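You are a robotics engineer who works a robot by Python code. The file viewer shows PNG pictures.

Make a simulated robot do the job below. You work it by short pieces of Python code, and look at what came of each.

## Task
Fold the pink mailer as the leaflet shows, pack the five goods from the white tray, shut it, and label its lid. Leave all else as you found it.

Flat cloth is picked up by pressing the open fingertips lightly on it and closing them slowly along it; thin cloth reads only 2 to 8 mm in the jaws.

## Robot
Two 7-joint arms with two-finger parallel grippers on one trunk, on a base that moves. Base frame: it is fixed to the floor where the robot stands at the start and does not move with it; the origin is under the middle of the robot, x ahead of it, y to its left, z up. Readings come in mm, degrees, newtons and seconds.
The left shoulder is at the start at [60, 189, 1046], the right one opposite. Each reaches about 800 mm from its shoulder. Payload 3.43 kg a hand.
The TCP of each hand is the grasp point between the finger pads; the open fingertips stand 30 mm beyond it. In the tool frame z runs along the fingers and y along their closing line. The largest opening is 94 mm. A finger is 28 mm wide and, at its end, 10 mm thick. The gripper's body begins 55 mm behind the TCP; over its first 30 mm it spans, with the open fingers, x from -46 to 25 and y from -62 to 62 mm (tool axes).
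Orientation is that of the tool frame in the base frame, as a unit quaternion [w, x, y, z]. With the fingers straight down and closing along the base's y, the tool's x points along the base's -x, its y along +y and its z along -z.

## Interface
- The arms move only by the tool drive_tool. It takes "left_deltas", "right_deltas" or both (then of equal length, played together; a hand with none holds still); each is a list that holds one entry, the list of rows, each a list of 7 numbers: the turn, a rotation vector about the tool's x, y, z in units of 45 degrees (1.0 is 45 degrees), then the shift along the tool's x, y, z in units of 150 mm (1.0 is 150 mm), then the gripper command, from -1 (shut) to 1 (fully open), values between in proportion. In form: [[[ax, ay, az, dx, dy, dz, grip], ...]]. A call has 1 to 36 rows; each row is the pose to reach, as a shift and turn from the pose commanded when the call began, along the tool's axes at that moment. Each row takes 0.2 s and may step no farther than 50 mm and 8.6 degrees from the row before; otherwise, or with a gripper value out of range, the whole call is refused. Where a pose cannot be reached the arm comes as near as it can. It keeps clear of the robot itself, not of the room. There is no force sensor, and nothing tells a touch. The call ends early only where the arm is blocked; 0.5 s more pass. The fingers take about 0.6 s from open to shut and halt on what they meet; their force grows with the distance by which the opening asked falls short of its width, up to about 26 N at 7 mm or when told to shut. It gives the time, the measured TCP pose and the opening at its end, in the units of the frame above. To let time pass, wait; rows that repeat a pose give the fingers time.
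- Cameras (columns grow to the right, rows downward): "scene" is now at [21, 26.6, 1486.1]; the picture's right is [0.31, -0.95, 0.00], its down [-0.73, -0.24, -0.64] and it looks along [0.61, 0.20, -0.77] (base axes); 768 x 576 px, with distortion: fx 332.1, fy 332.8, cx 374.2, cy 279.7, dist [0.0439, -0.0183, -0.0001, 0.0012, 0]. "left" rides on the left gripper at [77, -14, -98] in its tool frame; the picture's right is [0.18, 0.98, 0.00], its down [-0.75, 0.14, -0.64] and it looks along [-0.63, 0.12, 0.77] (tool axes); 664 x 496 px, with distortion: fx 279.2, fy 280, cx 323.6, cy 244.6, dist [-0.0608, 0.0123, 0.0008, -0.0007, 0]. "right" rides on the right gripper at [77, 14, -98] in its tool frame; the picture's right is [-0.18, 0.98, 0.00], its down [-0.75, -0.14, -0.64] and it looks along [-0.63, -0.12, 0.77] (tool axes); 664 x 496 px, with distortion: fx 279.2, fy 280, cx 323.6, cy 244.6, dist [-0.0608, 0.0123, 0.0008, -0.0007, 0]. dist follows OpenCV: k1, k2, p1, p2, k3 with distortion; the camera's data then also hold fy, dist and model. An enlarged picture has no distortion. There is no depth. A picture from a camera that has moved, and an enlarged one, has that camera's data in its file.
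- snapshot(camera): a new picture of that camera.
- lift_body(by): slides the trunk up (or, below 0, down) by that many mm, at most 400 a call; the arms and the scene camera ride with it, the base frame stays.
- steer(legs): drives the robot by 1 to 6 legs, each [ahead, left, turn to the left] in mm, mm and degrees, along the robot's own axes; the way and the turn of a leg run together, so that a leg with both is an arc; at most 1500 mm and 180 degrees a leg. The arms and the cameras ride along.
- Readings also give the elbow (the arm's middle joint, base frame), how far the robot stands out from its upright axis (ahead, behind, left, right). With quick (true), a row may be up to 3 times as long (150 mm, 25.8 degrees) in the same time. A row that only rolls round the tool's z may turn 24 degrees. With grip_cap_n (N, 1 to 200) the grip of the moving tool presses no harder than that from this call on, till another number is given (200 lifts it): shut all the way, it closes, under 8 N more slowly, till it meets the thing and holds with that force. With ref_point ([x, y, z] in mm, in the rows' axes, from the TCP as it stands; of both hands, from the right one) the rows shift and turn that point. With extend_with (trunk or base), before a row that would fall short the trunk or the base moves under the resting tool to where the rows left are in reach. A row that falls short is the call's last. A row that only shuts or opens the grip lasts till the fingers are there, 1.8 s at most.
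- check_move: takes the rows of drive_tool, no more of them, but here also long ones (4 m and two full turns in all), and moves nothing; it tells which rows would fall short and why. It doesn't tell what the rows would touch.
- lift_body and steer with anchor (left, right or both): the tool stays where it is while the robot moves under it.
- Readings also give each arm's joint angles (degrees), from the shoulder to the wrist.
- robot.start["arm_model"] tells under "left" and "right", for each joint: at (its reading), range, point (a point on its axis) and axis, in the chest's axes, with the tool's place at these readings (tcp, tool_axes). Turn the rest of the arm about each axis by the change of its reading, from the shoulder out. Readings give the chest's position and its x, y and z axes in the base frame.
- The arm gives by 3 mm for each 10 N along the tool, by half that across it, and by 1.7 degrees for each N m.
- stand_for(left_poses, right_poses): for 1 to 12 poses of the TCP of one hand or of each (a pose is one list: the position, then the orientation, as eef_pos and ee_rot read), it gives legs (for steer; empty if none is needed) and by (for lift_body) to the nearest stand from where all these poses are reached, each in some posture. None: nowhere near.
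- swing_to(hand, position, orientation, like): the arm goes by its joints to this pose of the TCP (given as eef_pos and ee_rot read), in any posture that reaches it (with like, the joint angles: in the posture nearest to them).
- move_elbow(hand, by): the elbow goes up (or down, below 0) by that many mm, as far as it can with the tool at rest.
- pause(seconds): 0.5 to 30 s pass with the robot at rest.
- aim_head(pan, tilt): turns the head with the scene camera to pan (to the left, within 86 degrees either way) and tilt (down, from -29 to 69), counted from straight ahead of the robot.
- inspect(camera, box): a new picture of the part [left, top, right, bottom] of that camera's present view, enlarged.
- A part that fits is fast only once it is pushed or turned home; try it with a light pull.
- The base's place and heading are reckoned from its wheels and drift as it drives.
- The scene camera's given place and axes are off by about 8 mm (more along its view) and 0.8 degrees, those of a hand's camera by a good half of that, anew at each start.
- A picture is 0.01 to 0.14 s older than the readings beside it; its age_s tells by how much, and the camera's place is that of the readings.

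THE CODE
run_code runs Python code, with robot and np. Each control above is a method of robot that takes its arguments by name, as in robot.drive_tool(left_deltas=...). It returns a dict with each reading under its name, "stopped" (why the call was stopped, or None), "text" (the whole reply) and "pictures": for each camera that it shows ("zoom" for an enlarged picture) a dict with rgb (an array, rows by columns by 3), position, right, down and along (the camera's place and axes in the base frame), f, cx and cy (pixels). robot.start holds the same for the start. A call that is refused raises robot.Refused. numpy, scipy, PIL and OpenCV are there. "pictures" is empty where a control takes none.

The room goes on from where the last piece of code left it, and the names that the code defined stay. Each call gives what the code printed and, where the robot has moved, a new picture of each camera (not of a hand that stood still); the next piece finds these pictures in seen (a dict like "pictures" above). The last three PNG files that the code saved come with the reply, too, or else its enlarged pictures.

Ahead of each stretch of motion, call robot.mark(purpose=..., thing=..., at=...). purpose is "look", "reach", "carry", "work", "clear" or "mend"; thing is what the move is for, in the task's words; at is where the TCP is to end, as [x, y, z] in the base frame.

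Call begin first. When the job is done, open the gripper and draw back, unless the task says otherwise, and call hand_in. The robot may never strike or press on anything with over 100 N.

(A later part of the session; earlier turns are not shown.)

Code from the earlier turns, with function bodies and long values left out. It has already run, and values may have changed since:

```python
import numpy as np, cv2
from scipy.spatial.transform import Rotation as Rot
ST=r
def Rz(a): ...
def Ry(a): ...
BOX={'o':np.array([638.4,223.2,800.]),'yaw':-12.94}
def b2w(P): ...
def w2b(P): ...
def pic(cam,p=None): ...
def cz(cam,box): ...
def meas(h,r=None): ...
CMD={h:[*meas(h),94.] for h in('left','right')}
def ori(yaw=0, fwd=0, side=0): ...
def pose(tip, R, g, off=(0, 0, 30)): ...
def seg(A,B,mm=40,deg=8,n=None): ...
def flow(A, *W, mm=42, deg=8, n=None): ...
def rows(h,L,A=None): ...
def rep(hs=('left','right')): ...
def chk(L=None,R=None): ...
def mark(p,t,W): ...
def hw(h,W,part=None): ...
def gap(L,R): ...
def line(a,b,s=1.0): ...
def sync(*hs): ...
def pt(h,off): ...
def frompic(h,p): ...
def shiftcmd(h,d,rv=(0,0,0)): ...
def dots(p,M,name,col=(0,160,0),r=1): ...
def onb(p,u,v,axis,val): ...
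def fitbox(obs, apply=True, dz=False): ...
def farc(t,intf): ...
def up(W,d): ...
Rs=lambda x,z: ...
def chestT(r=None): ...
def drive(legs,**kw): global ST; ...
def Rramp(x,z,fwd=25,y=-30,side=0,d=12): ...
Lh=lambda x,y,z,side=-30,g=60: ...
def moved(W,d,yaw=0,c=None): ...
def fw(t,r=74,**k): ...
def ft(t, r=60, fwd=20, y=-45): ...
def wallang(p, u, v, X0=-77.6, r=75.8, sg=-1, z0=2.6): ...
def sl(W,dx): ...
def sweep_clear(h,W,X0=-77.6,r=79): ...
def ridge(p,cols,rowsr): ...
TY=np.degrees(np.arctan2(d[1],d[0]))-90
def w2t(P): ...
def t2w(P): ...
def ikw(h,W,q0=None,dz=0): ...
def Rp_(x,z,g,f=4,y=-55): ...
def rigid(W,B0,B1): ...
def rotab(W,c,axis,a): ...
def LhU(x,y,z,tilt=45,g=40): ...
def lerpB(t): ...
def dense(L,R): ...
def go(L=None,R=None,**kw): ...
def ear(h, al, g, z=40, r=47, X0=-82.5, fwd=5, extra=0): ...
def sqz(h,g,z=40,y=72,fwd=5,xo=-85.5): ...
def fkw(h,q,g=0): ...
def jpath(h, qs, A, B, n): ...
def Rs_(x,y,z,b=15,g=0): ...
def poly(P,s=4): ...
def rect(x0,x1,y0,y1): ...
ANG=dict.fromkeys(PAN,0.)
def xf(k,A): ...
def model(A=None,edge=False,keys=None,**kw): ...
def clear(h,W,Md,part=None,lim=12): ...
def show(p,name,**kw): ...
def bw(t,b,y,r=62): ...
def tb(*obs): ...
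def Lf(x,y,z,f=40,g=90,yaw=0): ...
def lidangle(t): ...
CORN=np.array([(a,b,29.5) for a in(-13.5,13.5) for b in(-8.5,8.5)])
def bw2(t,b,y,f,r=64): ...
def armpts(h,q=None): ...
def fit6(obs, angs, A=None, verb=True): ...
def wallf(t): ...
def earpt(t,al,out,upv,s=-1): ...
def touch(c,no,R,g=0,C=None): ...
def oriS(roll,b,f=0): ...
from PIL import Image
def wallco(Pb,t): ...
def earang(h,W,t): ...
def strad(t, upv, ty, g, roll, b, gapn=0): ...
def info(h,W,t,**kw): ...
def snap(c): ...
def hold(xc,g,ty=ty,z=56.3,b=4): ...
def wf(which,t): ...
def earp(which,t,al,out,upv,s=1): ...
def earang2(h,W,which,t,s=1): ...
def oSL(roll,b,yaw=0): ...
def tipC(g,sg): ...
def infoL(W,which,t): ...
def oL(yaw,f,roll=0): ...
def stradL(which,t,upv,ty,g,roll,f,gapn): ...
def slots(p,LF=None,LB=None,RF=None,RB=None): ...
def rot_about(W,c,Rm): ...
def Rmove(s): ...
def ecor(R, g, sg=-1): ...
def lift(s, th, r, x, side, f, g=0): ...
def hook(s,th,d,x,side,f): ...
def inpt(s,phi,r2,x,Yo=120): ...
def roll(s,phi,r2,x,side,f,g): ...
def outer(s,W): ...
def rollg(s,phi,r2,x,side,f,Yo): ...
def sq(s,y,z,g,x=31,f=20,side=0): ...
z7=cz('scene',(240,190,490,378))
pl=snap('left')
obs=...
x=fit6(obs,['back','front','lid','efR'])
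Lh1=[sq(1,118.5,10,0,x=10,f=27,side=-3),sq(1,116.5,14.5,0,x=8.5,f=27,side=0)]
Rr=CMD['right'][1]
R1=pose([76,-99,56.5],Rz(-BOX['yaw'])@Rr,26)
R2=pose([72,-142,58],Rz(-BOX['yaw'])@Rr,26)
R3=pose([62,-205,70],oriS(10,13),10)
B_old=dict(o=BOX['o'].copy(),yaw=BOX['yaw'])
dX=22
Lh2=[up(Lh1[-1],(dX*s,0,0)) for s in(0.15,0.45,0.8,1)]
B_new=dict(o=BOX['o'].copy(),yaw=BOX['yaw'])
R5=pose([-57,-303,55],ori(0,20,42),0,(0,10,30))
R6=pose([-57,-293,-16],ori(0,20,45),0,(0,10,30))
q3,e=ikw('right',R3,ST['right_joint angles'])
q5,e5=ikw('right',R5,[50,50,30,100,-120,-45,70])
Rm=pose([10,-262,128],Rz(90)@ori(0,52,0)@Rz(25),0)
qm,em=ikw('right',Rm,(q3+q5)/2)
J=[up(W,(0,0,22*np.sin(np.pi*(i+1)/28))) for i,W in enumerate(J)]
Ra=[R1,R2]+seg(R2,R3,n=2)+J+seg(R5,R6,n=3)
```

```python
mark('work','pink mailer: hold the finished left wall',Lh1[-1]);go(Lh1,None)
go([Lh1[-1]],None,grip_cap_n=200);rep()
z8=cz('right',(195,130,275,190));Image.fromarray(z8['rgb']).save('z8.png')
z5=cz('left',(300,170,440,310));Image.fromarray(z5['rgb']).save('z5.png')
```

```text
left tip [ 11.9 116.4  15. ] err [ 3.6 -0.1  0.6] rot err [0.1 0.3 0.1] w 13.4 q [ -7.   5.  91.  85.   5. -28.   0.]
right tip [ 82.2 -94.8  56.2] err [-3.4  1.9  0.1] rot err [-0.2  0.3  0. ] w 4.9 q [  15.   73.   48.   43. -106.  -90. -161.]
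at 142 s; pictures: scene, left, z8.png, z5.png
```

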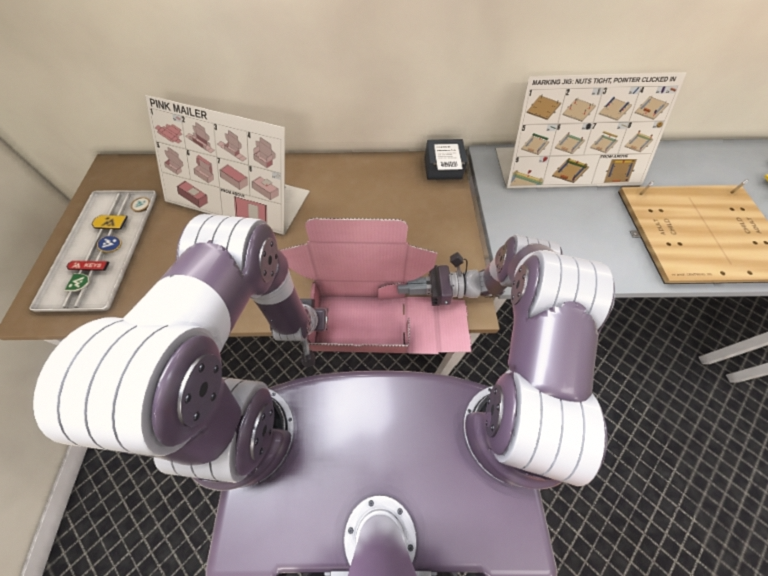

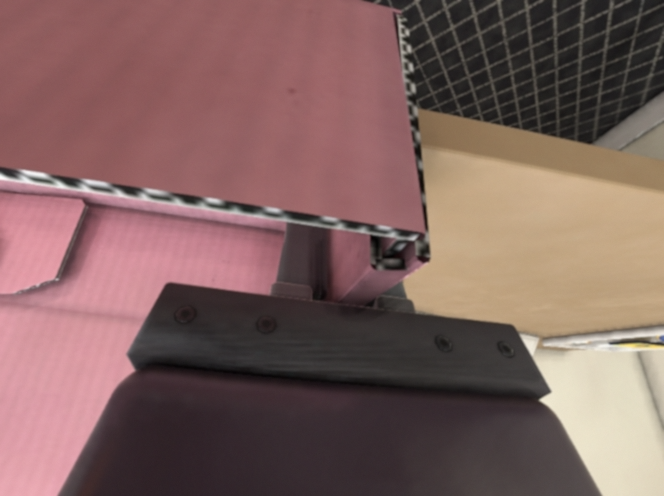

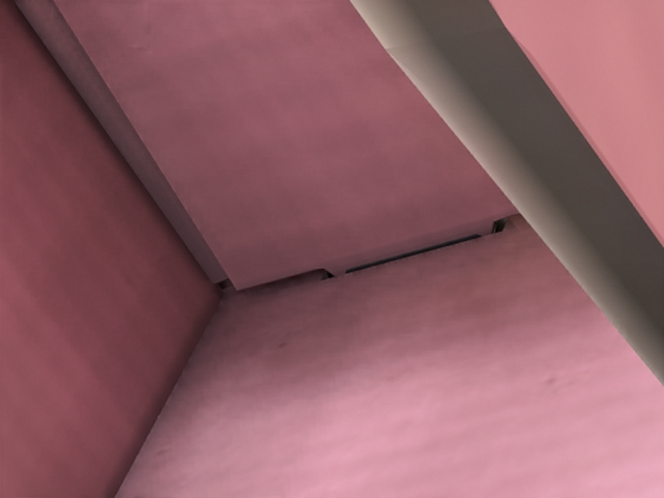

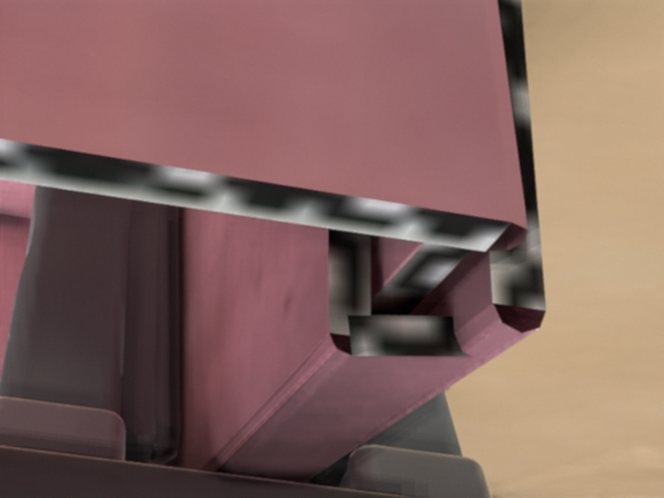

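```python
BOX.update(B_new)
J=jpath('right',[q3,q5],R3,R5,31)
J=[up(W,(0,0,32*np.sin(np.pi*min(1,(i+1)/31))**0.7)) for i,W in enumerate(J)]
Ra=[R1,R2]+seg(R2,R3,n=2)+J[:15]
La=[Lh1[-1]]*4+Lh2
chk(La,Ra)
mark('reach','pink mailer: right side wall',R6);go(La,Ra)
Rb_=J[15:]+seg(J[-1],R6,n=3)
r=robot.check_move(right_deltas=[rows('right',Rb_)]);print(r['text'])
if 'every row is in reach' in r['text']: go(None,Rb_)
rep()
z7=cz('scene',(240,190,490,378));Image.fromarray(z7['rgb']).save('z7.png')
```

```text
19 rows: every row is in reach
every row is in reach
left tip [ 11.2 114.9  15. ] err [ 2.8 -1.5  0.6] rot err [-0.1  0.4 -0.3] w 13.1 q [ -6.  12.  83.  86.   3. -28.   0.]
right tip [ -59.2 -300.2  -23.5] err [-2.1 -0.2 -0.5] rot err [ 0.2  0.2 -0.1] w 0.0 q [  56.   61.   39.   92. -104.  -44.   55.]
at 150 s; pictures: scene, right, left, z7.png
```

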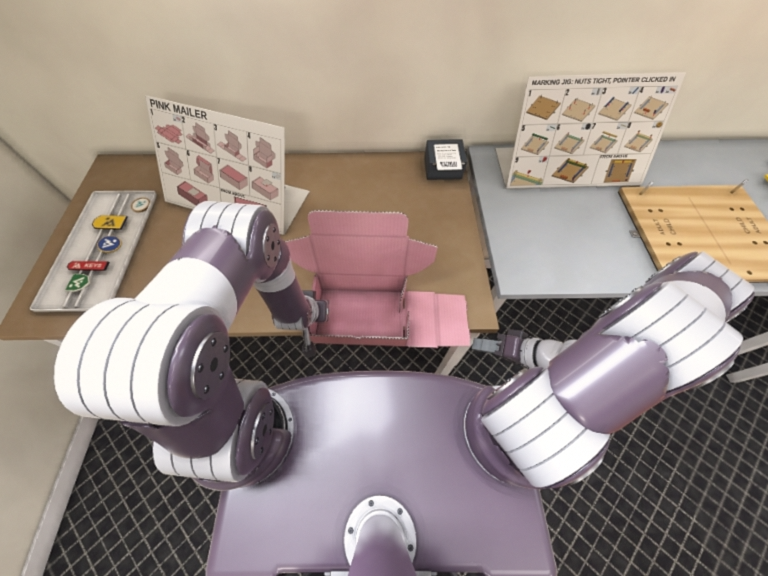

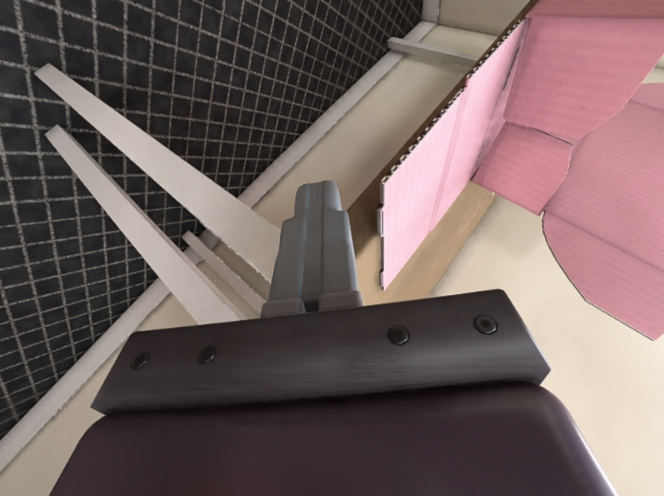

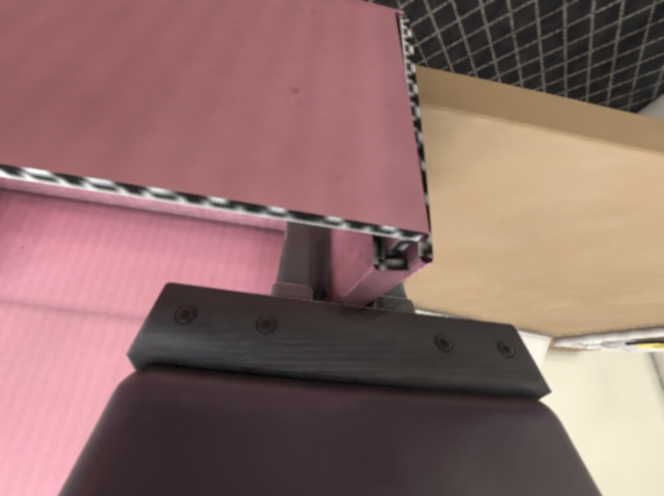

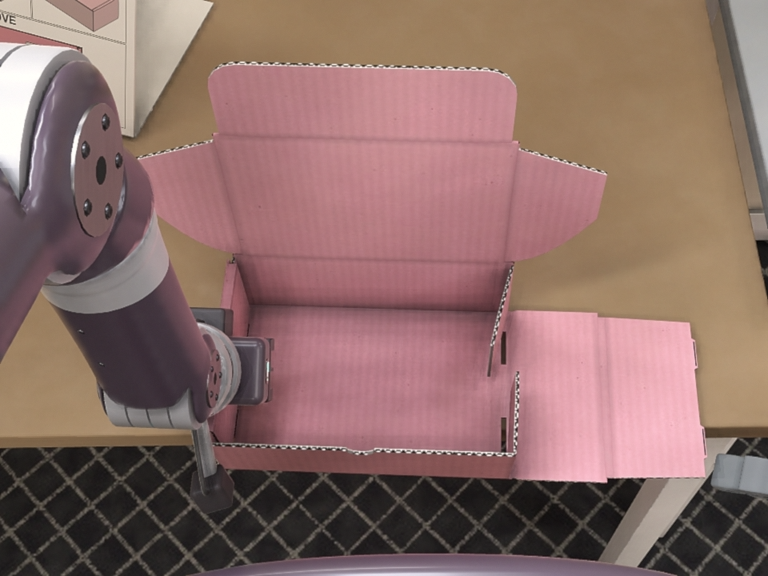

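```python
pr=pic('right');pl=pic('left')
obs=slots(z7,RF=((504,417),(504,451)),RB=((504,364),(504,332)))+[(z7,705,477,'inR',(-70.7,-279.8,1.3)),(z7,689,323,'inR',(70.7,-279.8,1.3)),(z7,607,483,'outR',(-77.7,-198.6,1.3)),
(z7,607,174,'flapR',(271.5,-177.5,1.3)),(z7,513,262,'back',(153.4,-118,1.3)),(z7,515,454,'front',(-153.4,-118.2,1.3)),(z7,518,372,'efR',(-135.9,-190,1.3)),(z7,492,345,'ebR',(135.9,-190,1.3)),(z7,249,305,'base',(76.3,116.7,2.6)),(pl,419,236,'front',(-153.4,118.2,1.3)),(pr,381,179,'inR',(-70.7,-279.8,1.3)),(pr,384,290,'inR',(70.7,-279.8,1.3)),(pr,541,217,'ebR',(135.9,-190,1.3)) ]
obs=obs[:-1]
x=fit6(obs,['back','front','lid','efR','ebR'],dict(ANG,ebR=100))
BOX['o']=b2w(np.array([x[0],x[1],0]));BOX['yaw']+=x[2]
ANG.update(back=x[6],front=x[7],ebR=x[10],efR=x[9])
print('table',w2t(BOX['o']).round(1),BOX['yaw']-TY,w2t(b2w(np.array([-70.7,-280,0.]))).round(1));rep()
K=[hook(-1,-1.5,19,-54,45,20),hook(-1,12,19,-53,45,20),hook(-1,28,20,-52,45,21),lift(-1,45,140,-46,44,22),lift(-1,62,135,-30,35,23),lift(-1,76,133,-14,26,24),
   roll(-1,112,55,-2,21,25,12),roll(-1,132,61,4,19,25,54),roll(-1,152,64,6,16,26,82),roll(-1,170,65,6,14,26,82),roll(-1,186,65,6,13,26,82)]
Ra=seg(CMD['right'],K[0],n=2)+flow(K[0],*K[1:6],mm=22)+flow(K[5],*K[6:],mm=13)
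q=np.array(ST['right_joint angles'])
for W in Ra:
    q,e=ikw('right',W,q);Pt=w2t(hw('right',W));ov=Pt[Pt[:,2]<4]
    print(clear('right',W,model(keys=['front','flapR','lid','back']),None,25),w2b(W[0]+W[1]@[14,W[2]/2+10,30]).round(0),round(W[2]),outer(-1,W)[0],q.round(0),ov[:,0].max().round(1) if len(ov) else None)
print(gap([CMD['left']],Ra));chk(None,Ra)
```

```text
dx dy yaw pitch roll dz [-1.5 -3.  -0.4 -0.6 -0.2  0.2] {'back': 84.8, 'front': 86.5, 'lid': 0.3, 'efR': 86.9, 'ebR': 103.7} res [0.9 1.7 0.4 0.4 0.5 0.7 0.7 0.7 0.6 0.4 0.1 0.3 2.3 0.5 1.8 1.9]
table [40.7 36.6  0. ] -3.0479448031514806 [ -44.8 -239.2    0. ]
left tip [ 11.9 118.   15. ] err [ 2.9 -1.5  0.6] rot err [-0.1  0.4 -0.3] w 13.1 q [ -6.  12.  83.  86.   3. -28.   0.]
right tip [ -55.5 -297.6  -23.5] err [-2.1 -0.2 -0.5] rot err [ 0.2  0.2 -0.1] w 0.0 q [  56.   61.   39.   92. -104.  -44.   55.]
{} [ -67. -276.  -20.] 0 [-67.0, -283.0, -27.0] [  53.   60.   41.   92. -101.  -44.   53.] -14.8
{} [ -67. -265.  -21.] 0 [-67.0, -272.0, -28.0] [ 52.  60.  43.  93. -97. -44.  50.] -14.6
{} [ -67. -264.    1.] 0 [-67.0, -271.0, -6.0] [ 52.  55.  43.  97. -97. -44.  51.] -14.2
{} [ -66. -261.   22.] 0 [-66.0, -268.0, 15.0] [ 51.  51.  43. 101. -97. -45.  51.] None
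{} [ -66. -254.   43.] 0 [-66.0, -261.0, 36.0] [ 50.  46.  44. 105. -95. -45.  50.] None
{} [ -65. -244.   62.] 0 [-65.0, -251.0, 55.0] [ 49.  42.  45. 109. -93. -46.  49.] None
{} [ -63. -231.   80.] 0 [-63.0, -238.0, 73.0] [ 46.  37.  46. 113. -89. -47.  48.] None
{} [ -59. -216.   96.] 0 [-59.0, -223.0, 89.0] [ 42.  33.  47. 116. -85. -48.  48.] None
{} [ -53. -201.  106.] 0 [-53.0, -209.0, 99.0] [ 35.  26.  49. 120. -75. -47.  45.] None
{} [ -44. -184.  114.] 0 [-44.0, -192.0, 108.0] [ 27.  20.  50. 123. -65. -46.  43.] None
{} [ -36. -168.  120.] 0 [-36.0, -176.0, 115.0] [ 17.  15.  51. 125. -53. -44.  42.] None
{} [ -27. -151.  125.] 0 [-27.0, -160.0, 121.0] [  6.  11.  51. 125. -41. -40.  42.] None
{} [ -26. -133.  133.] 3 [-26.0, -144.0, 127.0] [ -1.   8.  51. 126. -35. -38.  43.] None
{} [ -23. -118.  137.] 6 [-23.0, -132.0, 130.0] [ -6.   7.  50. 126. -30. -36.  43.] None
{} [ -20. -107.  138.] 9 [-20.0, -124.0, 131.0] [-10.   6.  50. 126. -26. -35.  43.] None
{} [ -15. -100.  139.] 12 [-15.0, -120.0, 131.0] [-12.   6.  50. 124. -22. -33.  42.] None
{} [ -9. -81. 134.] 47 [-9.0, -135.0, 116.0] [-14.   8.  51. 122. -18. -32.  39.] None
{} [ -7. -68. 124.] 70 [-7.0, -145.0, 100.0] [-17.  10.  52. 119. -12. -32.  35.] None
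{} [ -6. -57. 114.] 82 [-6.0, -146.0, 89.0] [-19.  12.  53. 117.  -6. -32.  32.] None
{} [ -6. -46. 106.] 82 [-6.0, -135.0, 83.0] [-23.  14.  53. 115.  -1. -32.  31.] None
{} [ -7. -41.  96.] 82 [-7.0, -130.0, 74.0] [-25.  16.  54. 114.   2. -32.  29.] None
{} [ -7. -40.  82.] 82 [-7.0, -130.0, 61.0] [-26.  18.  55. 111.   3. -33.  28.] None
[349. 339. 331. 324. 314. 302. 289. 273. 258. 242. 226. 209. 191. 177. 166. 159. 140. 126. 115. 103.  98.  99.]
22 rows: every row is in reach
at 150 s; pictures: scene
```

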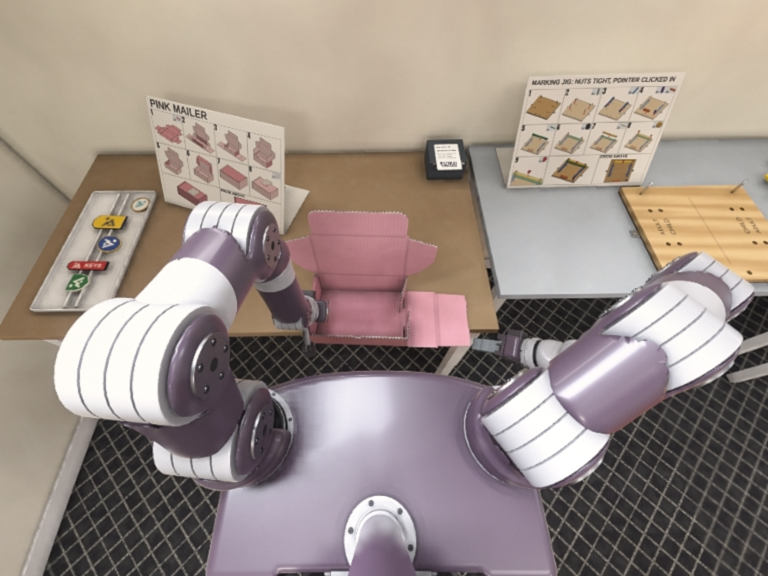

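```python
mark('work','pink mailer: fold up the right side wall and roll its inner wall',Ra[-1]);go(None,Ra);rep()
z7=cz('scene',(290,250,470,385));Image.fromarray(z7['rgb']).save('z7.png')
```

```text
left tip [ 10.5 120.5  15.5] err [1.4 1.1 1.1] rot err [-0.1  0.4 -0.3] w 13.1 q [ -6.  12.  83.  86.   4. -28.   0.]
right tip [  5.2 -90.7  75.2] err [-0.8  0.3 -0.9] rot err [ 0.3  0.1 -0.5] w 82.5 q [-26.  18.  56. 112.   3. -34.  29.]
at 155 s; pictures: scene, right, z7.png
```

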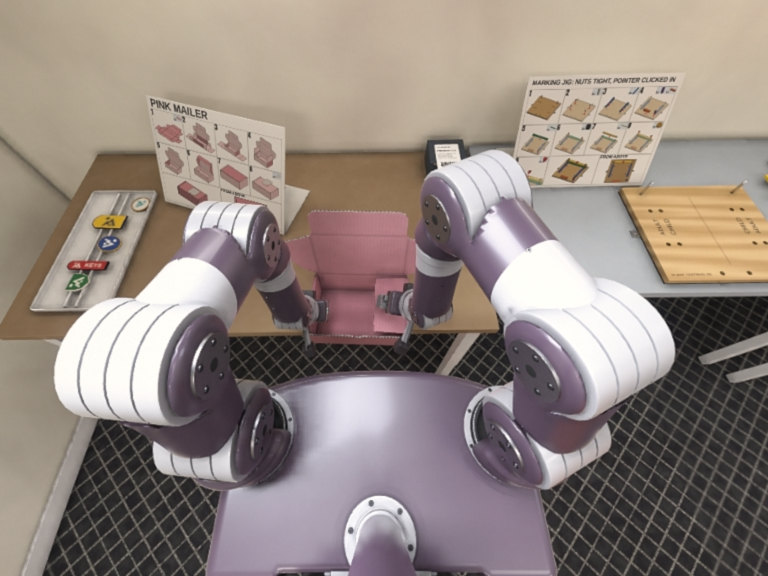

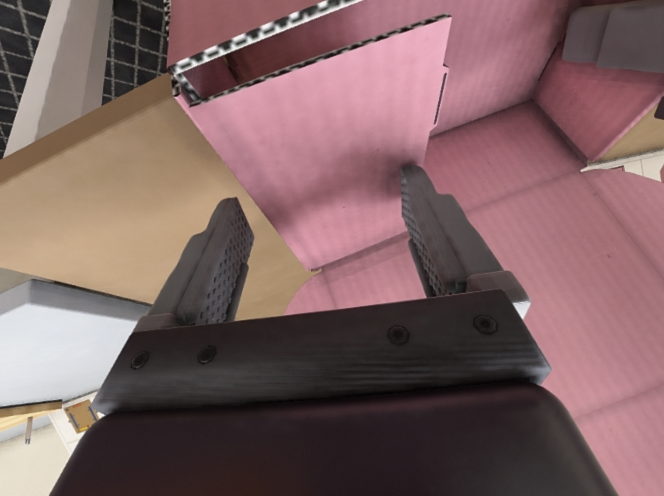

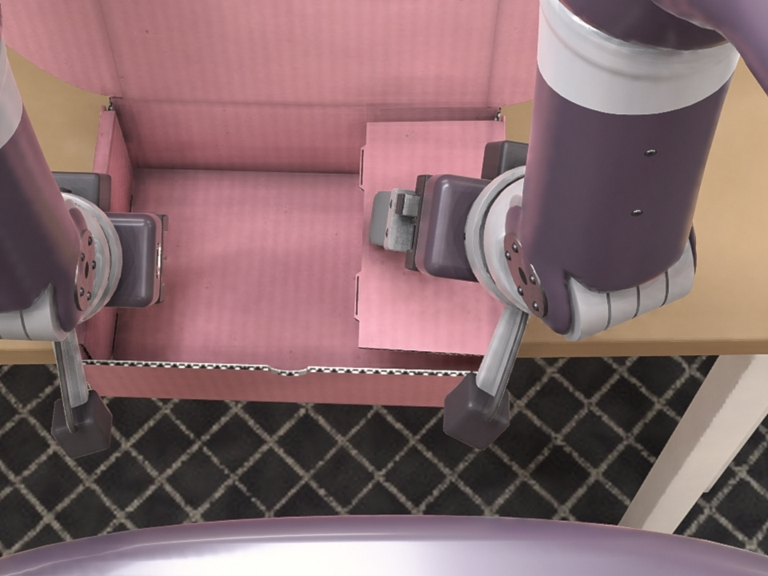

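```python
pr=pic('right')
z5=cz('right',(150,40,270,130));Image.fromarray(z5['rgb']).save('z5.png')
obs=[(z7,359,347,'inR',(-70.7,-279.8,1.3)),(z7,367,123,'inR',(70.7,-279.8,1.3)),(pr,451,16,'inR',(-70.7,-279.8,1.3)),(z7,505,121,'inR',(73,-206,0)),(pr,190,105,'inR',(-73,-206,0.5)),(pr,311,271,'inR',(73,-206,0)),
(z7,133,168,'base',(76.3,116.7,2.6)),(z7,111,98,'back',(153.4,118,1.3)),(z7,499,108,'back',(153.4,-118,1.3)),(z7,290,374,'front',(-147.5,0,1.3)),(pr,170,70,'front',(-153.4,-118.2,1.3)),(pr,533,99,'base',(76.3,116.7,2.6))]
x=fit6(obs,['back','front','outR','strR','inR'],dict(ANG,outR=90,strR=48,inR=48))
print(pt('right',(14,41.2,30)),pt('right',(14,-41.2,30)))
```

```text
dx dy yaw pitch roll dz [-1.5  0.4  0.2 -0.4 -0.5  1.2] {'back': 83.5, 'front': 86.2, 'outR': 87.7, 'strR': 98.5, 'inR': -8.0} res [3.4 4.  0.7 4.5 2.3 1.7 1.9 0.1 1.2 1.1 0.6 1.5]
[ -7.   -49.13  78.75] [  -7.69 -129.33   59.81]
at 155 s; pictures: z5.png
```

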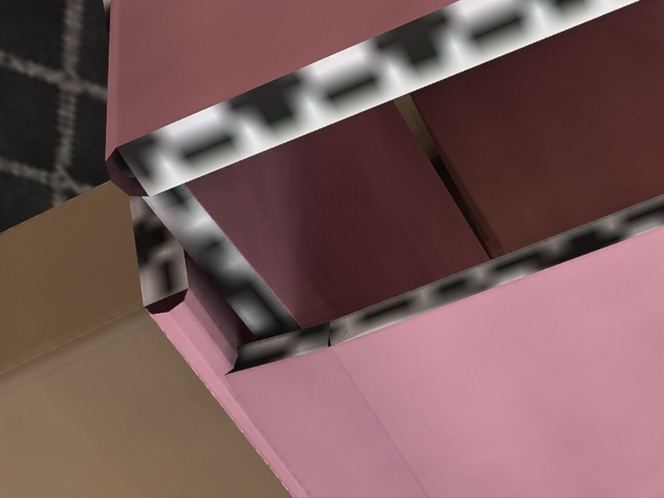

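```python
def inpt(s,phi,r2,x,Yo=120):
    p=np.radians(phi);t1=np.radians(90+min(phi-90,122))
    h=np.array([Yo,79.9])+7.4*np.array([np.cos(t1),np.sin(t1)]);c=h+r2*np.array([np.cos(p),np.sin(p)])+1.3*np.array([np.sin(p),-np.cos(p)])
    return np.array([x,s*c[0],c[1]]),np.array([0,s*np.sin(p),-np.cos(p)])
BOX['o']=b2w(np.array([-1.2,0.8,0]))
Ra=[rollg(-1,193,64,6,11.5,26,129),rollg(-1,203,64,6,9,25.5,127.5),rollg(-1,213,64,6,6,25,127),rollg(-1,223,64,6,2.5,24.5,127.5),rollg(-1,233,64,6,-1,24,128.5),rollg(-1,242,64,6,-3.5,24,130),rollg(-1,249,64,6,-4,24,130.5)]
for W in Ra: print(clear('right',W,model(keys=['front','flapR','lid','back']),None,25),w2b(W[0]+W[1]@[14,W[2]/2,30]).round(1),round(W[2],1),outer(-1,W))
chk(None,Ra)
mark('work','pink mailer: roll the right inner wall down',Ra[-1]);go(None,Ra);rep()
z5=cz('right',(200,150,400,300));Image.fromarray(z5['rgb']).save('z5.png')
```

```text
{} [ -6.6 -50.1  65.1] 80.5 [[-7.0, -129.0, 49.0], [-17.0, -131.0, 70.0]]
{} [ -6.6 -53.8  53.2] 74.7 [[-7.0, -127.0, 42.0], [-17.0, -128.0, 62.0]]
{} [ -6.7 -59.3  42.2] 68.0 [[-7.0, -127.0, 35.0], [-16.0, -127.0, 56.0]]
{} [ -6.7 -66.   33.3] 61.5 [[-7.0, -127.0, 31.0], [-16.0, -126.0, 52.0]]
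{} [ -6.8 -74.2  25.6] 54.3 [[-7.0, -128.0, 27.0], [-16.0, -126.0, 48.0]]
{} [ -6.8 -82.5  20.1] 47.6 [[-7.0, -130.0, 23.0], [-16.0, -126.0, 44.0]]
{} [ -6.8 -89.6  16.7] 41.0 [[-7.0, -130.0, 20.0], [-16.0, -127.0, 40.0]]
7 rows: every row is in reach
left tip [ 11.4 119.8  15.6] err [1.2 1.1 1.2] rot err [-0.1  0.4 -0.3] w 13.1 q [ -6.  12.  83.  86.   3. -28.   0.]
right tip [   4.1 -108.8   24.2] err [-1.9  0.8  0.4] rot err [ 0.2 -0.1 -0.3] w 41.9 q [-34.  34.  48. 105.  36. -30.   1.]
at 157 s; pictures: scene, right, z5.png
```

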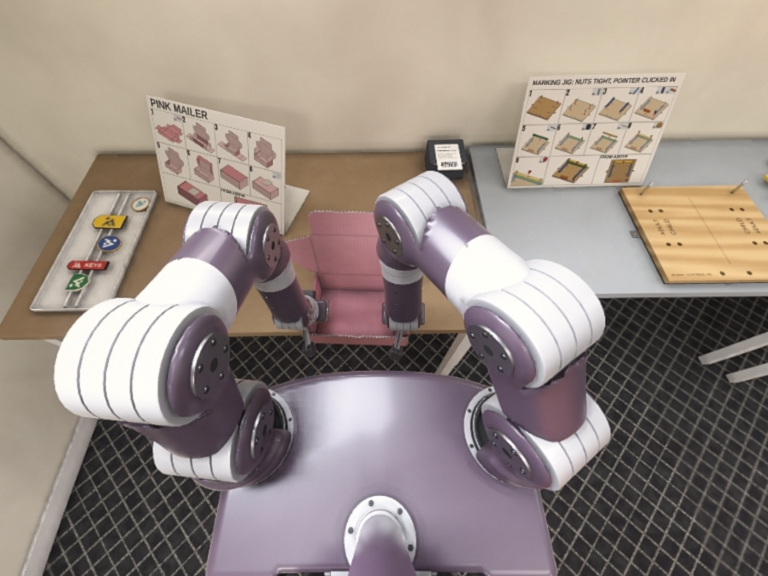

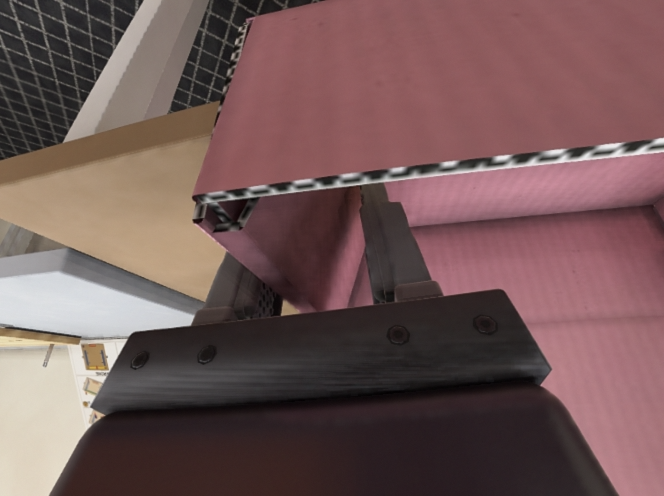

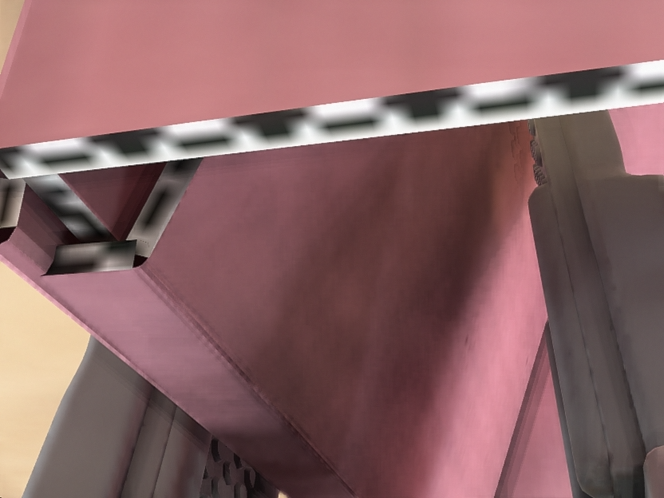

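```python
def sqR(y,z,g,side=-4): return sq(-1,y,z,g,x=6,f=24,side=side)
Ra=[sqR(113,21.8,35),sqR(116.5,21.8,25),sqR(119.5,22,14),sqR(121,22,0,-5)]
mark('work','pink mailer: press the right inner wall out against the ears',Ra[-1]);go(None,Ra);rep()
z5=cz('right',(200,150,400,300));Image.fromarray(z5['rgb']).save('z5.png')
z7=cz('scene',(350,280,430,340));Image.fromarray(z7['rgb']).save('z7.png')
```

```text
left tip [ 11.4 120.   15.3] err [1.3 1.3 1. ] rot err [-0.1  0.6 -0.2] w 13.1 q [ -6.  12.  83.  86.   3. -27.   0.]
right tip [   4.3 -118.9   23.5] err [-1.8  1.4  1.5] rot err [ 1.5 -0.3 -0.1] w 14.5 q [-32.  33.  50. 106.  33. -31.   2.]
at 159 s; pictures: scene, right, z5.png, z7.png
```

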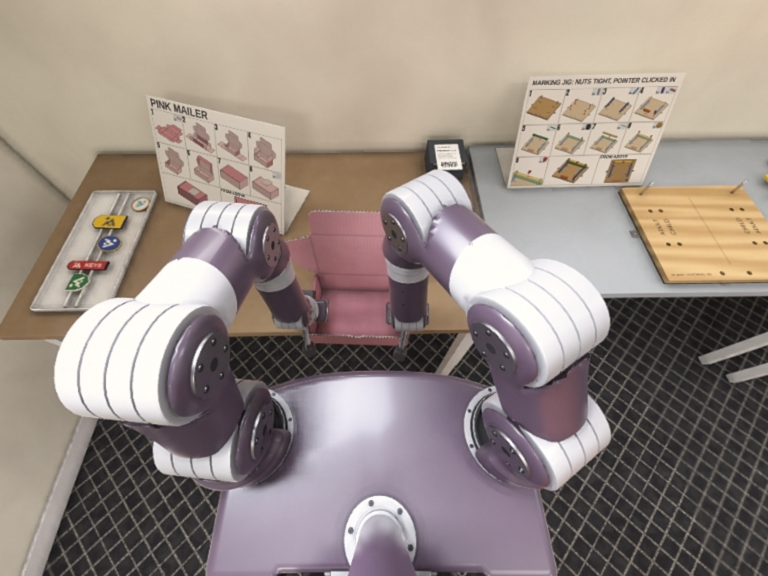

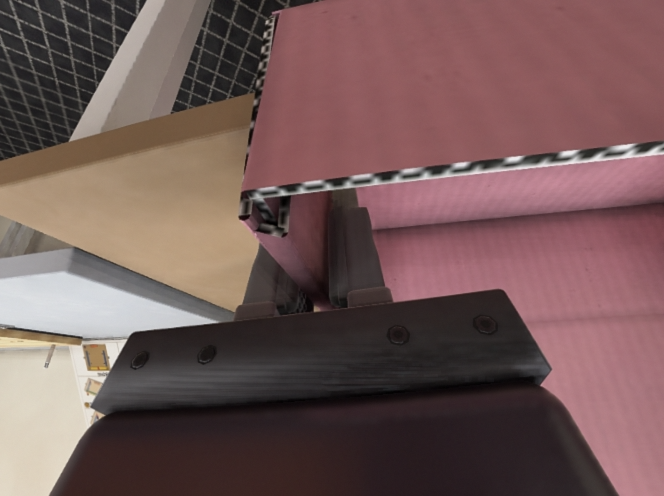

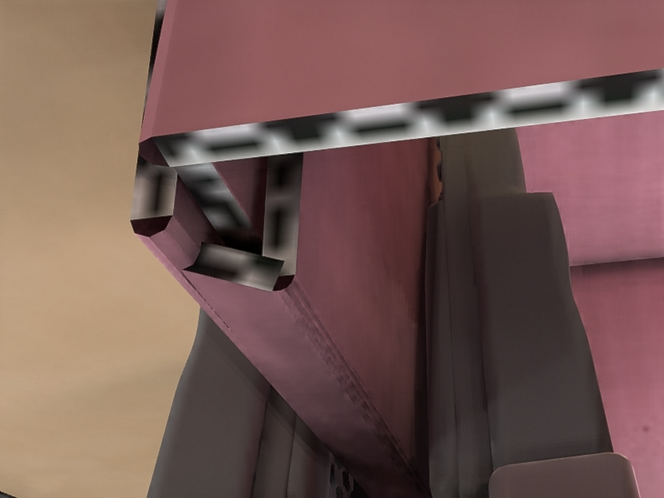

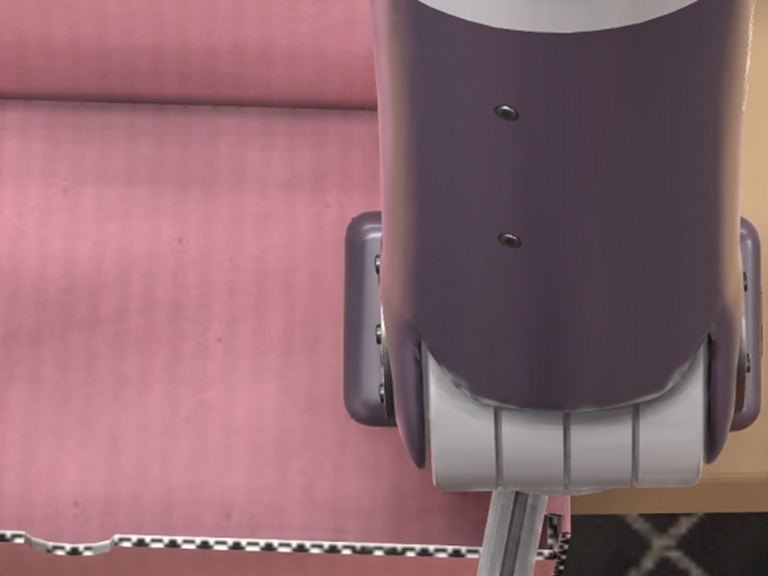

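```python
Ra=[sq(-1,120.5,z,0,x=6+dx,f=f,side=-5) for z,f,dx in[(19,24.5,0.5),(14,25.5,1.5),(9,26,2),(6,26,2)]]
mark('work','pink mailer: press the right inner wall down so its tabs click',Ra[-1]);go(None,Ra,grip_cap_n=9);rep()
z5=cz('right',(200,170,400,320));Image.fromarray(z5['rgb']).save('z5.png')
```

```text
left tip [ 11.1 119.9  15.7] err [0.9 1.3 1.3] rot err [-0.2  0.3 -0.3] w 13.1 q [ -6.  12.  83.  85.   4. -28.   0.]
right tip [   5.2 -119.3   11.7] err [-2.4  0.8  5.9] rot err [ 1.   1.  -0.1] w 16.4 q [-33.  36.  50. 104.  34. -33.   3.]
at 160 s; pictures: scene, right, z5.png
```

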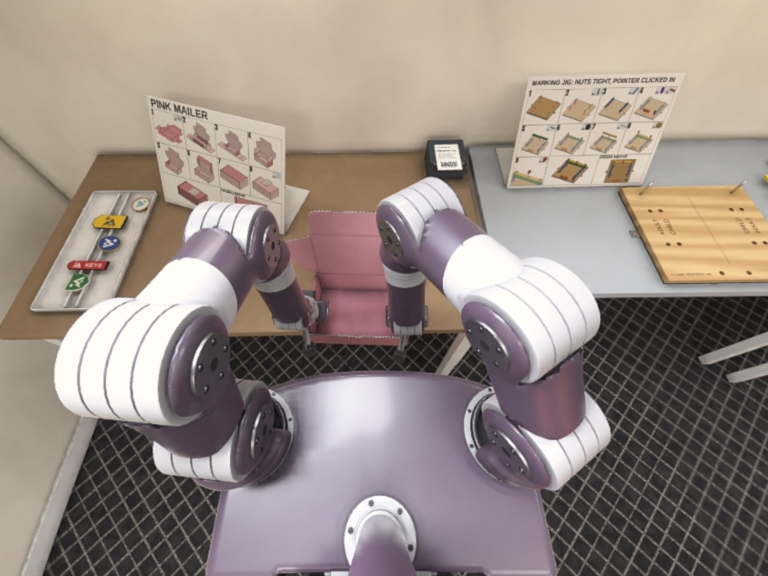

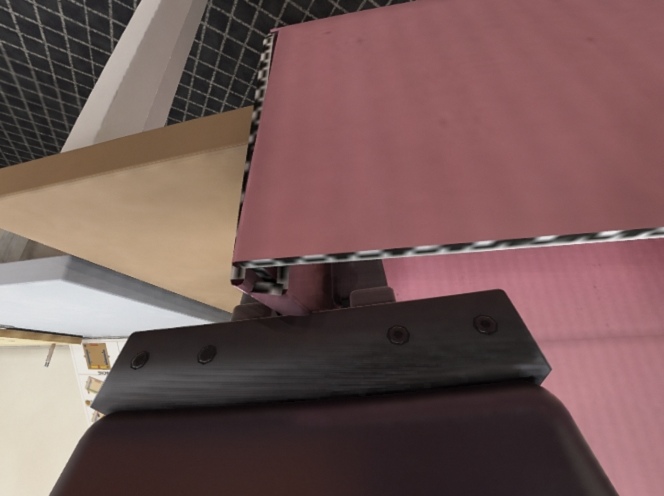

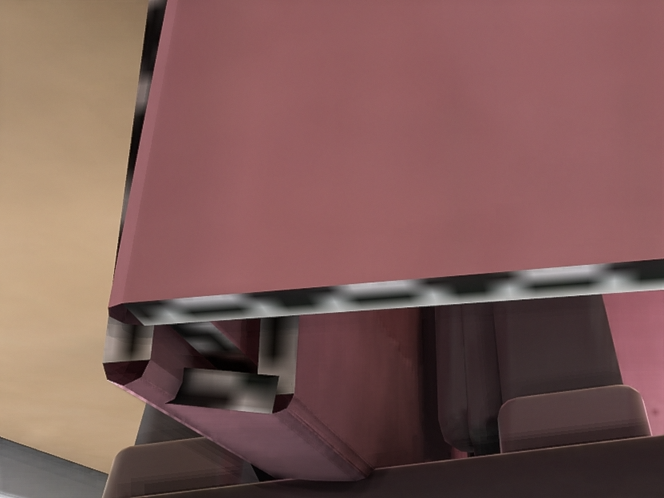

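```python
Ra=[sq(-1,120.5,z,0,x=8,f=26,side=-5) for z in(4,2)]
mark('work','pink mailer: press the right inner wall down so its tabs click',Ra[-1]);go(None,Ra);rep()
z5=cz('right',(200,190,400,340));Image.fromarray(z5['rgb']).save('z5.png')
```

```text
left tip [ 12.8 118.2  15.3] err [ 2.4 -0.5  0.8] rot err [-0.   0.  -0.2] w 13.1 q [ -6.  12.  83.  85.   4. -28.   0.]
right tip [   5.1 -119.1   10.7] err [-2.3  1.   8.9] rot err [ 0.9  1.1 -0.4] w 16.2 q [-33.  36.  50. 103.  34. -33.   3.]
at 161 s; pictures: scene, z5.png
```

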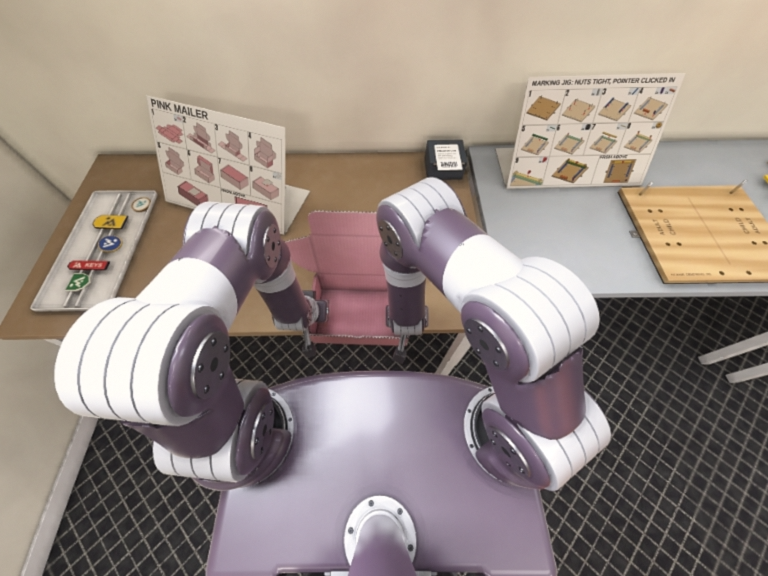

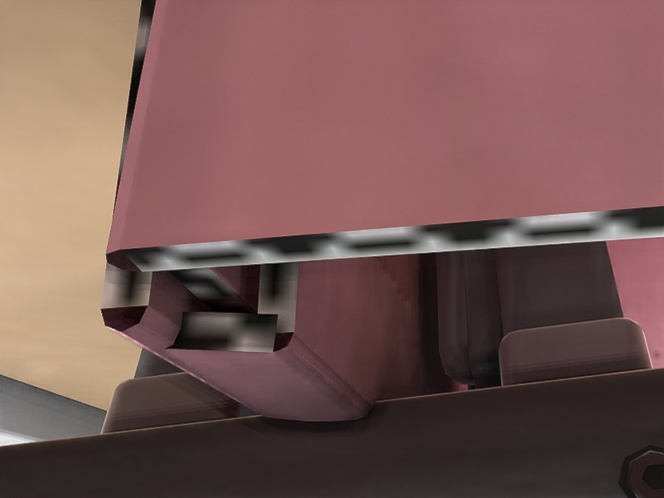

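```python
ANG.update(outR=90,strR=84,inR=97,efR=90,ebR=90,back=84,front=86)
R0=CMD['right']
Ra=[sq(-1,119.5,12,0,x=7,f=26,side=-4),sq(-1,117.5,18,30,x=5,f=26,side=-2),sq(-1,117,55,32,x=0,f=26,side=0),sq(-1,120,98,32,x=0,f=26,side=3)]
Ra+=seg(Ra[-1],pose([15,-185,125],oL(25,33),20),mm=36)
print([clear('right',W,model(),None,6) for W in Ra]);chk(None,Ra)
mark('clear','pink mailer: right wall',Ra[-1]);go(None,Ra,grip_cap_n=200);rep()
z7=cz('scene',(280,190,460,360));Image.fromarray(z7['rgb']).save('z7.png')
z8=cz('scene',(380,280,440,345));Image.fromarray(z8['rgb']).save('z8.png')
```

```text
[{'base': 4, 'efR': 1, 'ebR': 0, 'outR': 1, 'strR': 1, 'inR': 1}, {'outR': 4, 'strR': 3, 'inR': 3}, {}, {}, {}, {}, {}, {}]
8 rows: every row is in reach
left tip [ 13.7 119.2  14.9] err [3.4 0.6 0.5] rot err [-0.1  0.4 -0.3] w 13.1 q [ -6.  12.  83.  86.   3. -28.   0.]
right tip [  12.  -184.4  124. ] err [-3.   0.6 -1. ] rot err [ 0.2  0.1 -0.2] w 20.0 q [  1.   8.  53. 124. -20. -38.  -3.]
at 163 s; pictures: scene, right, z7.png, z8.png
```

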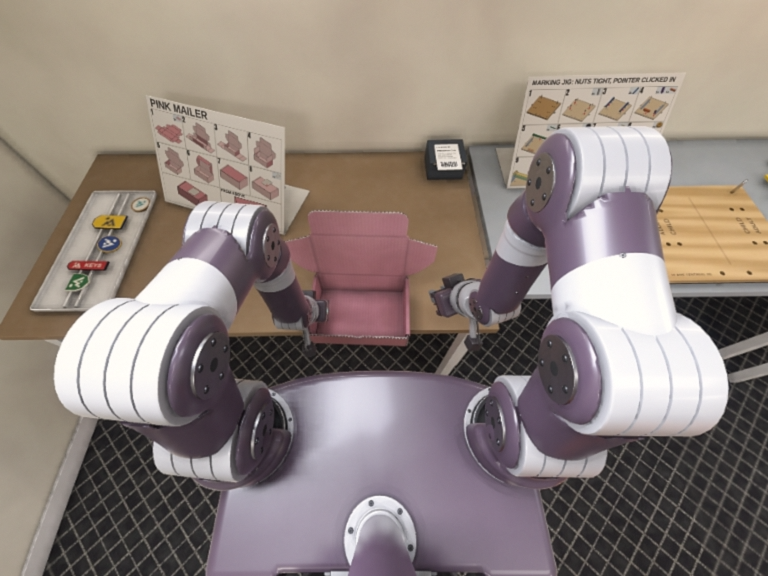

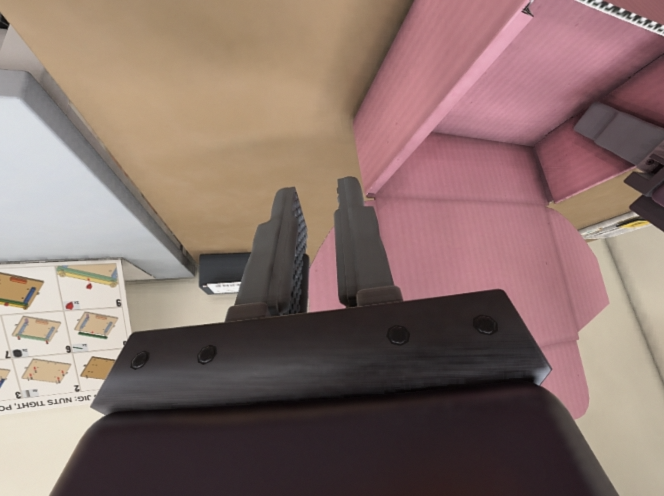

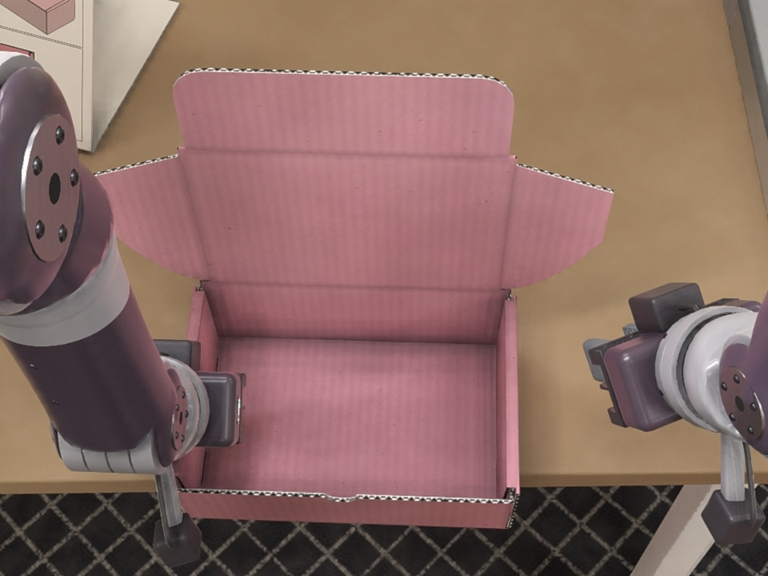

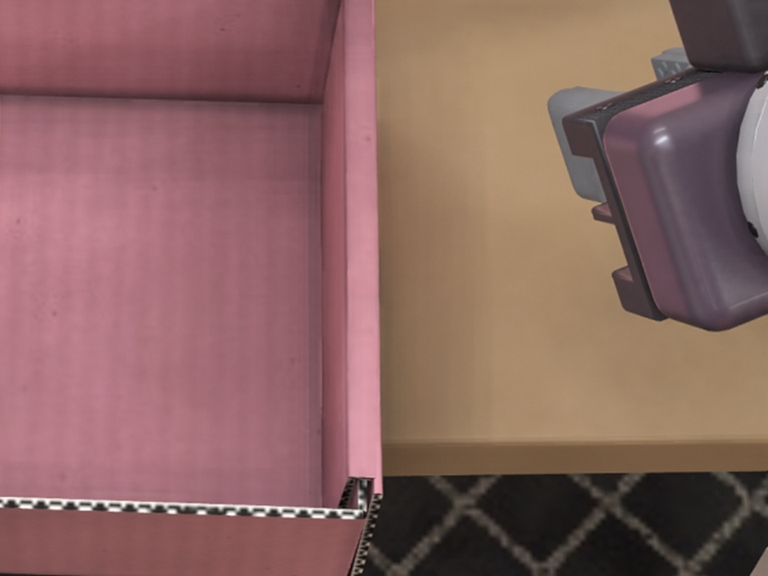

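```python
pr=pic('right');pl=snap('left')
obs=[(z7,613,191,'flapR',(271.5,-177.5,1.3)),(z7,510,290,'back',(153.4,-118,1.3)),(z7,201,282,'back',(153.4,118,1.3)),(z7,513,502,'front',(-153.4,-118.2,1.3)),(z7,341,497,'front',(-147.5,0,1.3)),(z7,508,529,'base',(-78.5,-119,0.5)),(z7,517,156,'lid',(302,-111,1.3)),(z7,178,148,'lid',(302,111,1.3)),(pl,419,236,'front',(-153.4,118.2,1.3)),(pr,354,122,'base',(78,-121,0.5))]
x=fit6(obs,['back','front','lid'])
BOX['o']=b2w(np.array([x[0],x[1],0]));BOX['yaw']+=x[2];ANG.update(back=x[6],front=x[7],lid=x[8])
print('right foot',onb(z8,322,120,2,3).round(1),onb(z8,322,480,2,3).round(1),'strip',onb(z8,347,300,2,81).round(1),onb(z8,378,300,2,81).round(1))
def lf(t,l=0):
    a=np.radians(t);b=np.radians(t+l)
    return np.array([77.6+76*np.cos(a),0,1.3+76*np.sin(a)]),np.array([np.cos(b),0,np.sin(b)]),np.array([-np.sin(b),0,np.cos(b)])
def flapp(s,t,l,al,d,uu):
    H,u,n=lf(t,l);a=np.radians(al);dd=np.array([0,s*np.cos(a),0])+n*np.sin(a);no=np.array([0,s*np.sin(a),0])-n*np.cos(a)
    return H+[0,s*111,0]+u*uu+dd*d+1.3*no,no
def oF(s,f,roll=0): return Ry(roll)@Rz(-s*90)@ori(0,f,0)   # pointing inward from side s, camera below
def stradF(s,t,l,uu,dep,g,f,gapn):
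    H,u,n=lf(t,l);R=oF(s,f,90-t-l);sg=1 if s>0 else -1     # sg: tool y side that is behind the lid
    c0=np.array([-14,sg*g/2,30.]);return pose(H+[0,s*(111-dep),0]+u*uu-n*(1.3+gapn),R,g,c0)
def flapang(h,W,t,l):
    s=1 if h=='left' else -1;H,u,n=lf(t,l);Pb=w2b(hw(h,W,'f'))-H;uu=Pb@u;nn=Pb@n;o=s*Pb[:,1]-111;r=np.hypot(o,nn)
    ok=(r<np.interp(uu,[1.4,2.9,9.4,22.4,41.4,63.4,118,144.4],[0,13,28,43,56,67,66.5,0]))&((nn>1.5)|(o>3))
    if not ok.any():return None
    a=np.degrees(np.arctan2(nn,o)+np.arcsin(np.minimum(1,1.3/r)));a[~ok]=-999;i=np.argmax(a);return round(a[i]),round(r[i]),round(uu[i])
def flappath(s):
    V=[pose([70,s*215,140],Rz(-s*65)@ori(0,48,0),10),pose([122,s*203,146],Rz(-s*85)@ori(0,62,0),4)]
    K=[]
    for t,al,g,d in[(85,-8,0,52),(90,20,0,54),(90,48,14,52),(89,72,42,48)]:
        c,no=flapp(s,t,0,al,d,68);R=oF(s,65);K.append(touch(c,no,R,g,tipC(g,-s) if g else CORN))
    K+=[stradF(s,83,0,80,-12,58,65,3),stradF(s,83,0,80,20,58,65,3)]
    SQ=[stradF(s,84,0,80,21,42,65,1),stradF(s,85,0,80,21,26,65,0.5),stradF(s,85,0,80,21,12,65,0)];SQ[-1][2]=7
    return V,K,SQ
V,K,SQ=flappath(-1)
Ra=flow(CMD['right'],*V,K[0],mm=36);Rb_=flow(K[0],*K[1:],mm=20)+SQ
q=np.array(ST['right_joint angles'])
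for W in Ra:
    q,e=ikw('right',W,q);print(clear('right',W,model(),None,20),w2b(W[0]+W[1]@[0,0,30]).round(0),q.round(0))
for W in Rb_:
    q,e=ikw('right',W,q);fa=flapang('right',W,87,0);print(fa,round(W[2]),clear('right',W,model(back=86,flapR=fa[0]),'b',20),w2b(W[0]+W[1]@[0,0,30]).round(0),q.round(0))
chk(None,Ra+Rb_)
```

```text
dx dy yaw pitch roll dz [ 1.6 -0.4  0.1  0.2 -0.1  0.3] {'back': 85.9, 'front': 85.0, 'lid': -1.3} res [0.6 0.6 0.3 0.6 0.7 1.1 0.4 0.3 0.3 0.6]
right foot [  69.8 -111.9    3. ] [ -47.5 -111.4    3. ] strip [ -24.9 -113.    81. ] [ -24.6 -121.4   81. ]
{} [  20. -195.  129.] [ 10.  11.  50. 123. -37. -39.  -3.]
{} [  30. -203.  132.] [ 17.  16.  46. 121. -52. -40.  -1.]
{} [  40. -209.  135.] [ 21.  21.  42. 118. -66. -41.   1.]
{} [  52. -213.  137.] [ 24.  26.  37. 114. -79. -43.   5.]
{} [  63. -215.  139.] [ 26.  30.  34. 110. -90. -46.   9.]
{} [  75. -214.  141.] [  27.   36.   30.  105. -100.  -51.   13.]
{} [  96. -210.  142.] [  26.   43.   26.   97. -108.  -57.   18.]
{} [ 116. -205.  144.] [  25.   50.   22.   88. -113.  -65.   22.]
{} [ 121. -202.  146.] [  25.   56.   19.   81. -117.  -72.   24.]
{'flapR': 7} [ 107. -168.  132.] [  21.   58.   20.   81. -116.  -73.   20.]
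(11, 54, 68) 0 {} [  86. -171.  132.] [  23.   55.   23.   85. -116.  -72.   17.]
(28, 57, 67) 0 {} [  70. -168.  133.] [  23.   53.   24.   88. -116.  -71.   14.]
(51, 58, 66) 12 {} [  58. -155.  133.] [  22.   51.   26.   91. -114.  -69.   11.]
(70, 53, 66) 35 {} [  63. -136.  133.] [  19.   51.   26.   91. -111.  -69.   12.]
(77, 53, 80) 54 {} [  70. -130.  144.] [  17.   51.   24.   90. -113.  -70.   20.]
(88, 51, 84) 58 {} [  72. -120.  147.] [  16.   52.   23.   90. -112.  -70.   23.]
(117, 47, 83) 58 {} [ 71. -97. 147.] [  12.   51.   24.   91. -109.  -69.   22.]
(126, 38, 82) 42 {} [ 74. -96. 146.] [  12.   51.   24.   91. -108.  -69.   21.]
(141, 28, 81) 26 {} [ 79. -96. 145.] [  12.   51.   24.   90. -108.  -69.   21.]
(176, 21, 80) 7 {} [ 85. -96. 144.] [  12.   52.   23.   89. -108.  -69.   22.]
20 rows: every row is in reach
at 163 s; pictures: scene
```

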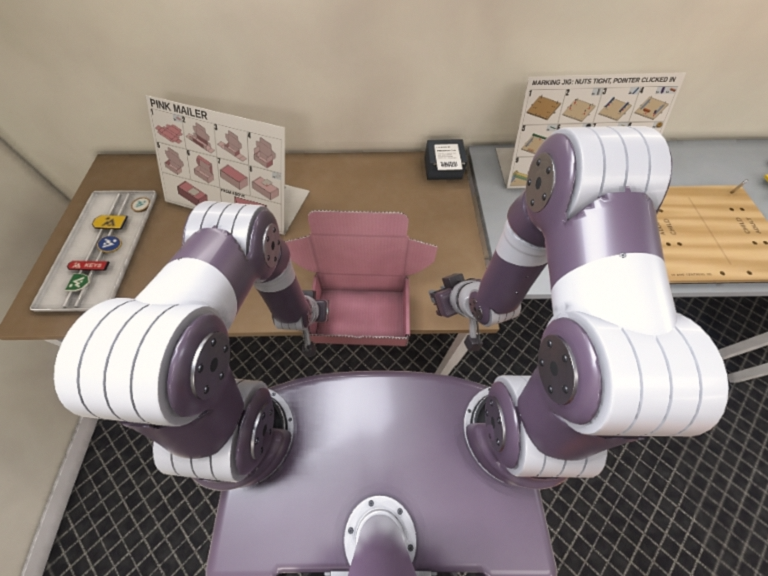

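```python
B0=pose([106,-176,136],oF(-1,65),0)
Ra=flow(CMD['right'],*V,B0,mm=36);Rb_=flow(B0,*K[1:5],mm=19)
mark('work','pink mailer: fold in the right dust flap',Rb_[-1]);go(None,Ra+Rb_);rep()
z7=cz('scene',(280,190,460,360));Image.fromarray(z7['rgb']).save('z7.png')
```

```text
left tip [ 12.7 119.3  15.1] err [3.6 0.6 0.7] rot err [-0.7  0.2 -0.4] w 13.1 q [ -6.  12.  84.  86.   2. -28.   2.]
right tip [  68.1 -127.8  146.3] err [-2.6  1.2 -0.1] rot err [-0.3 -0.1 -0.1] w 57.7 q [  17.   51.   24.   91. -113.  -70.   22.]
at 167 s; pictures: scene, right, z7.png
```

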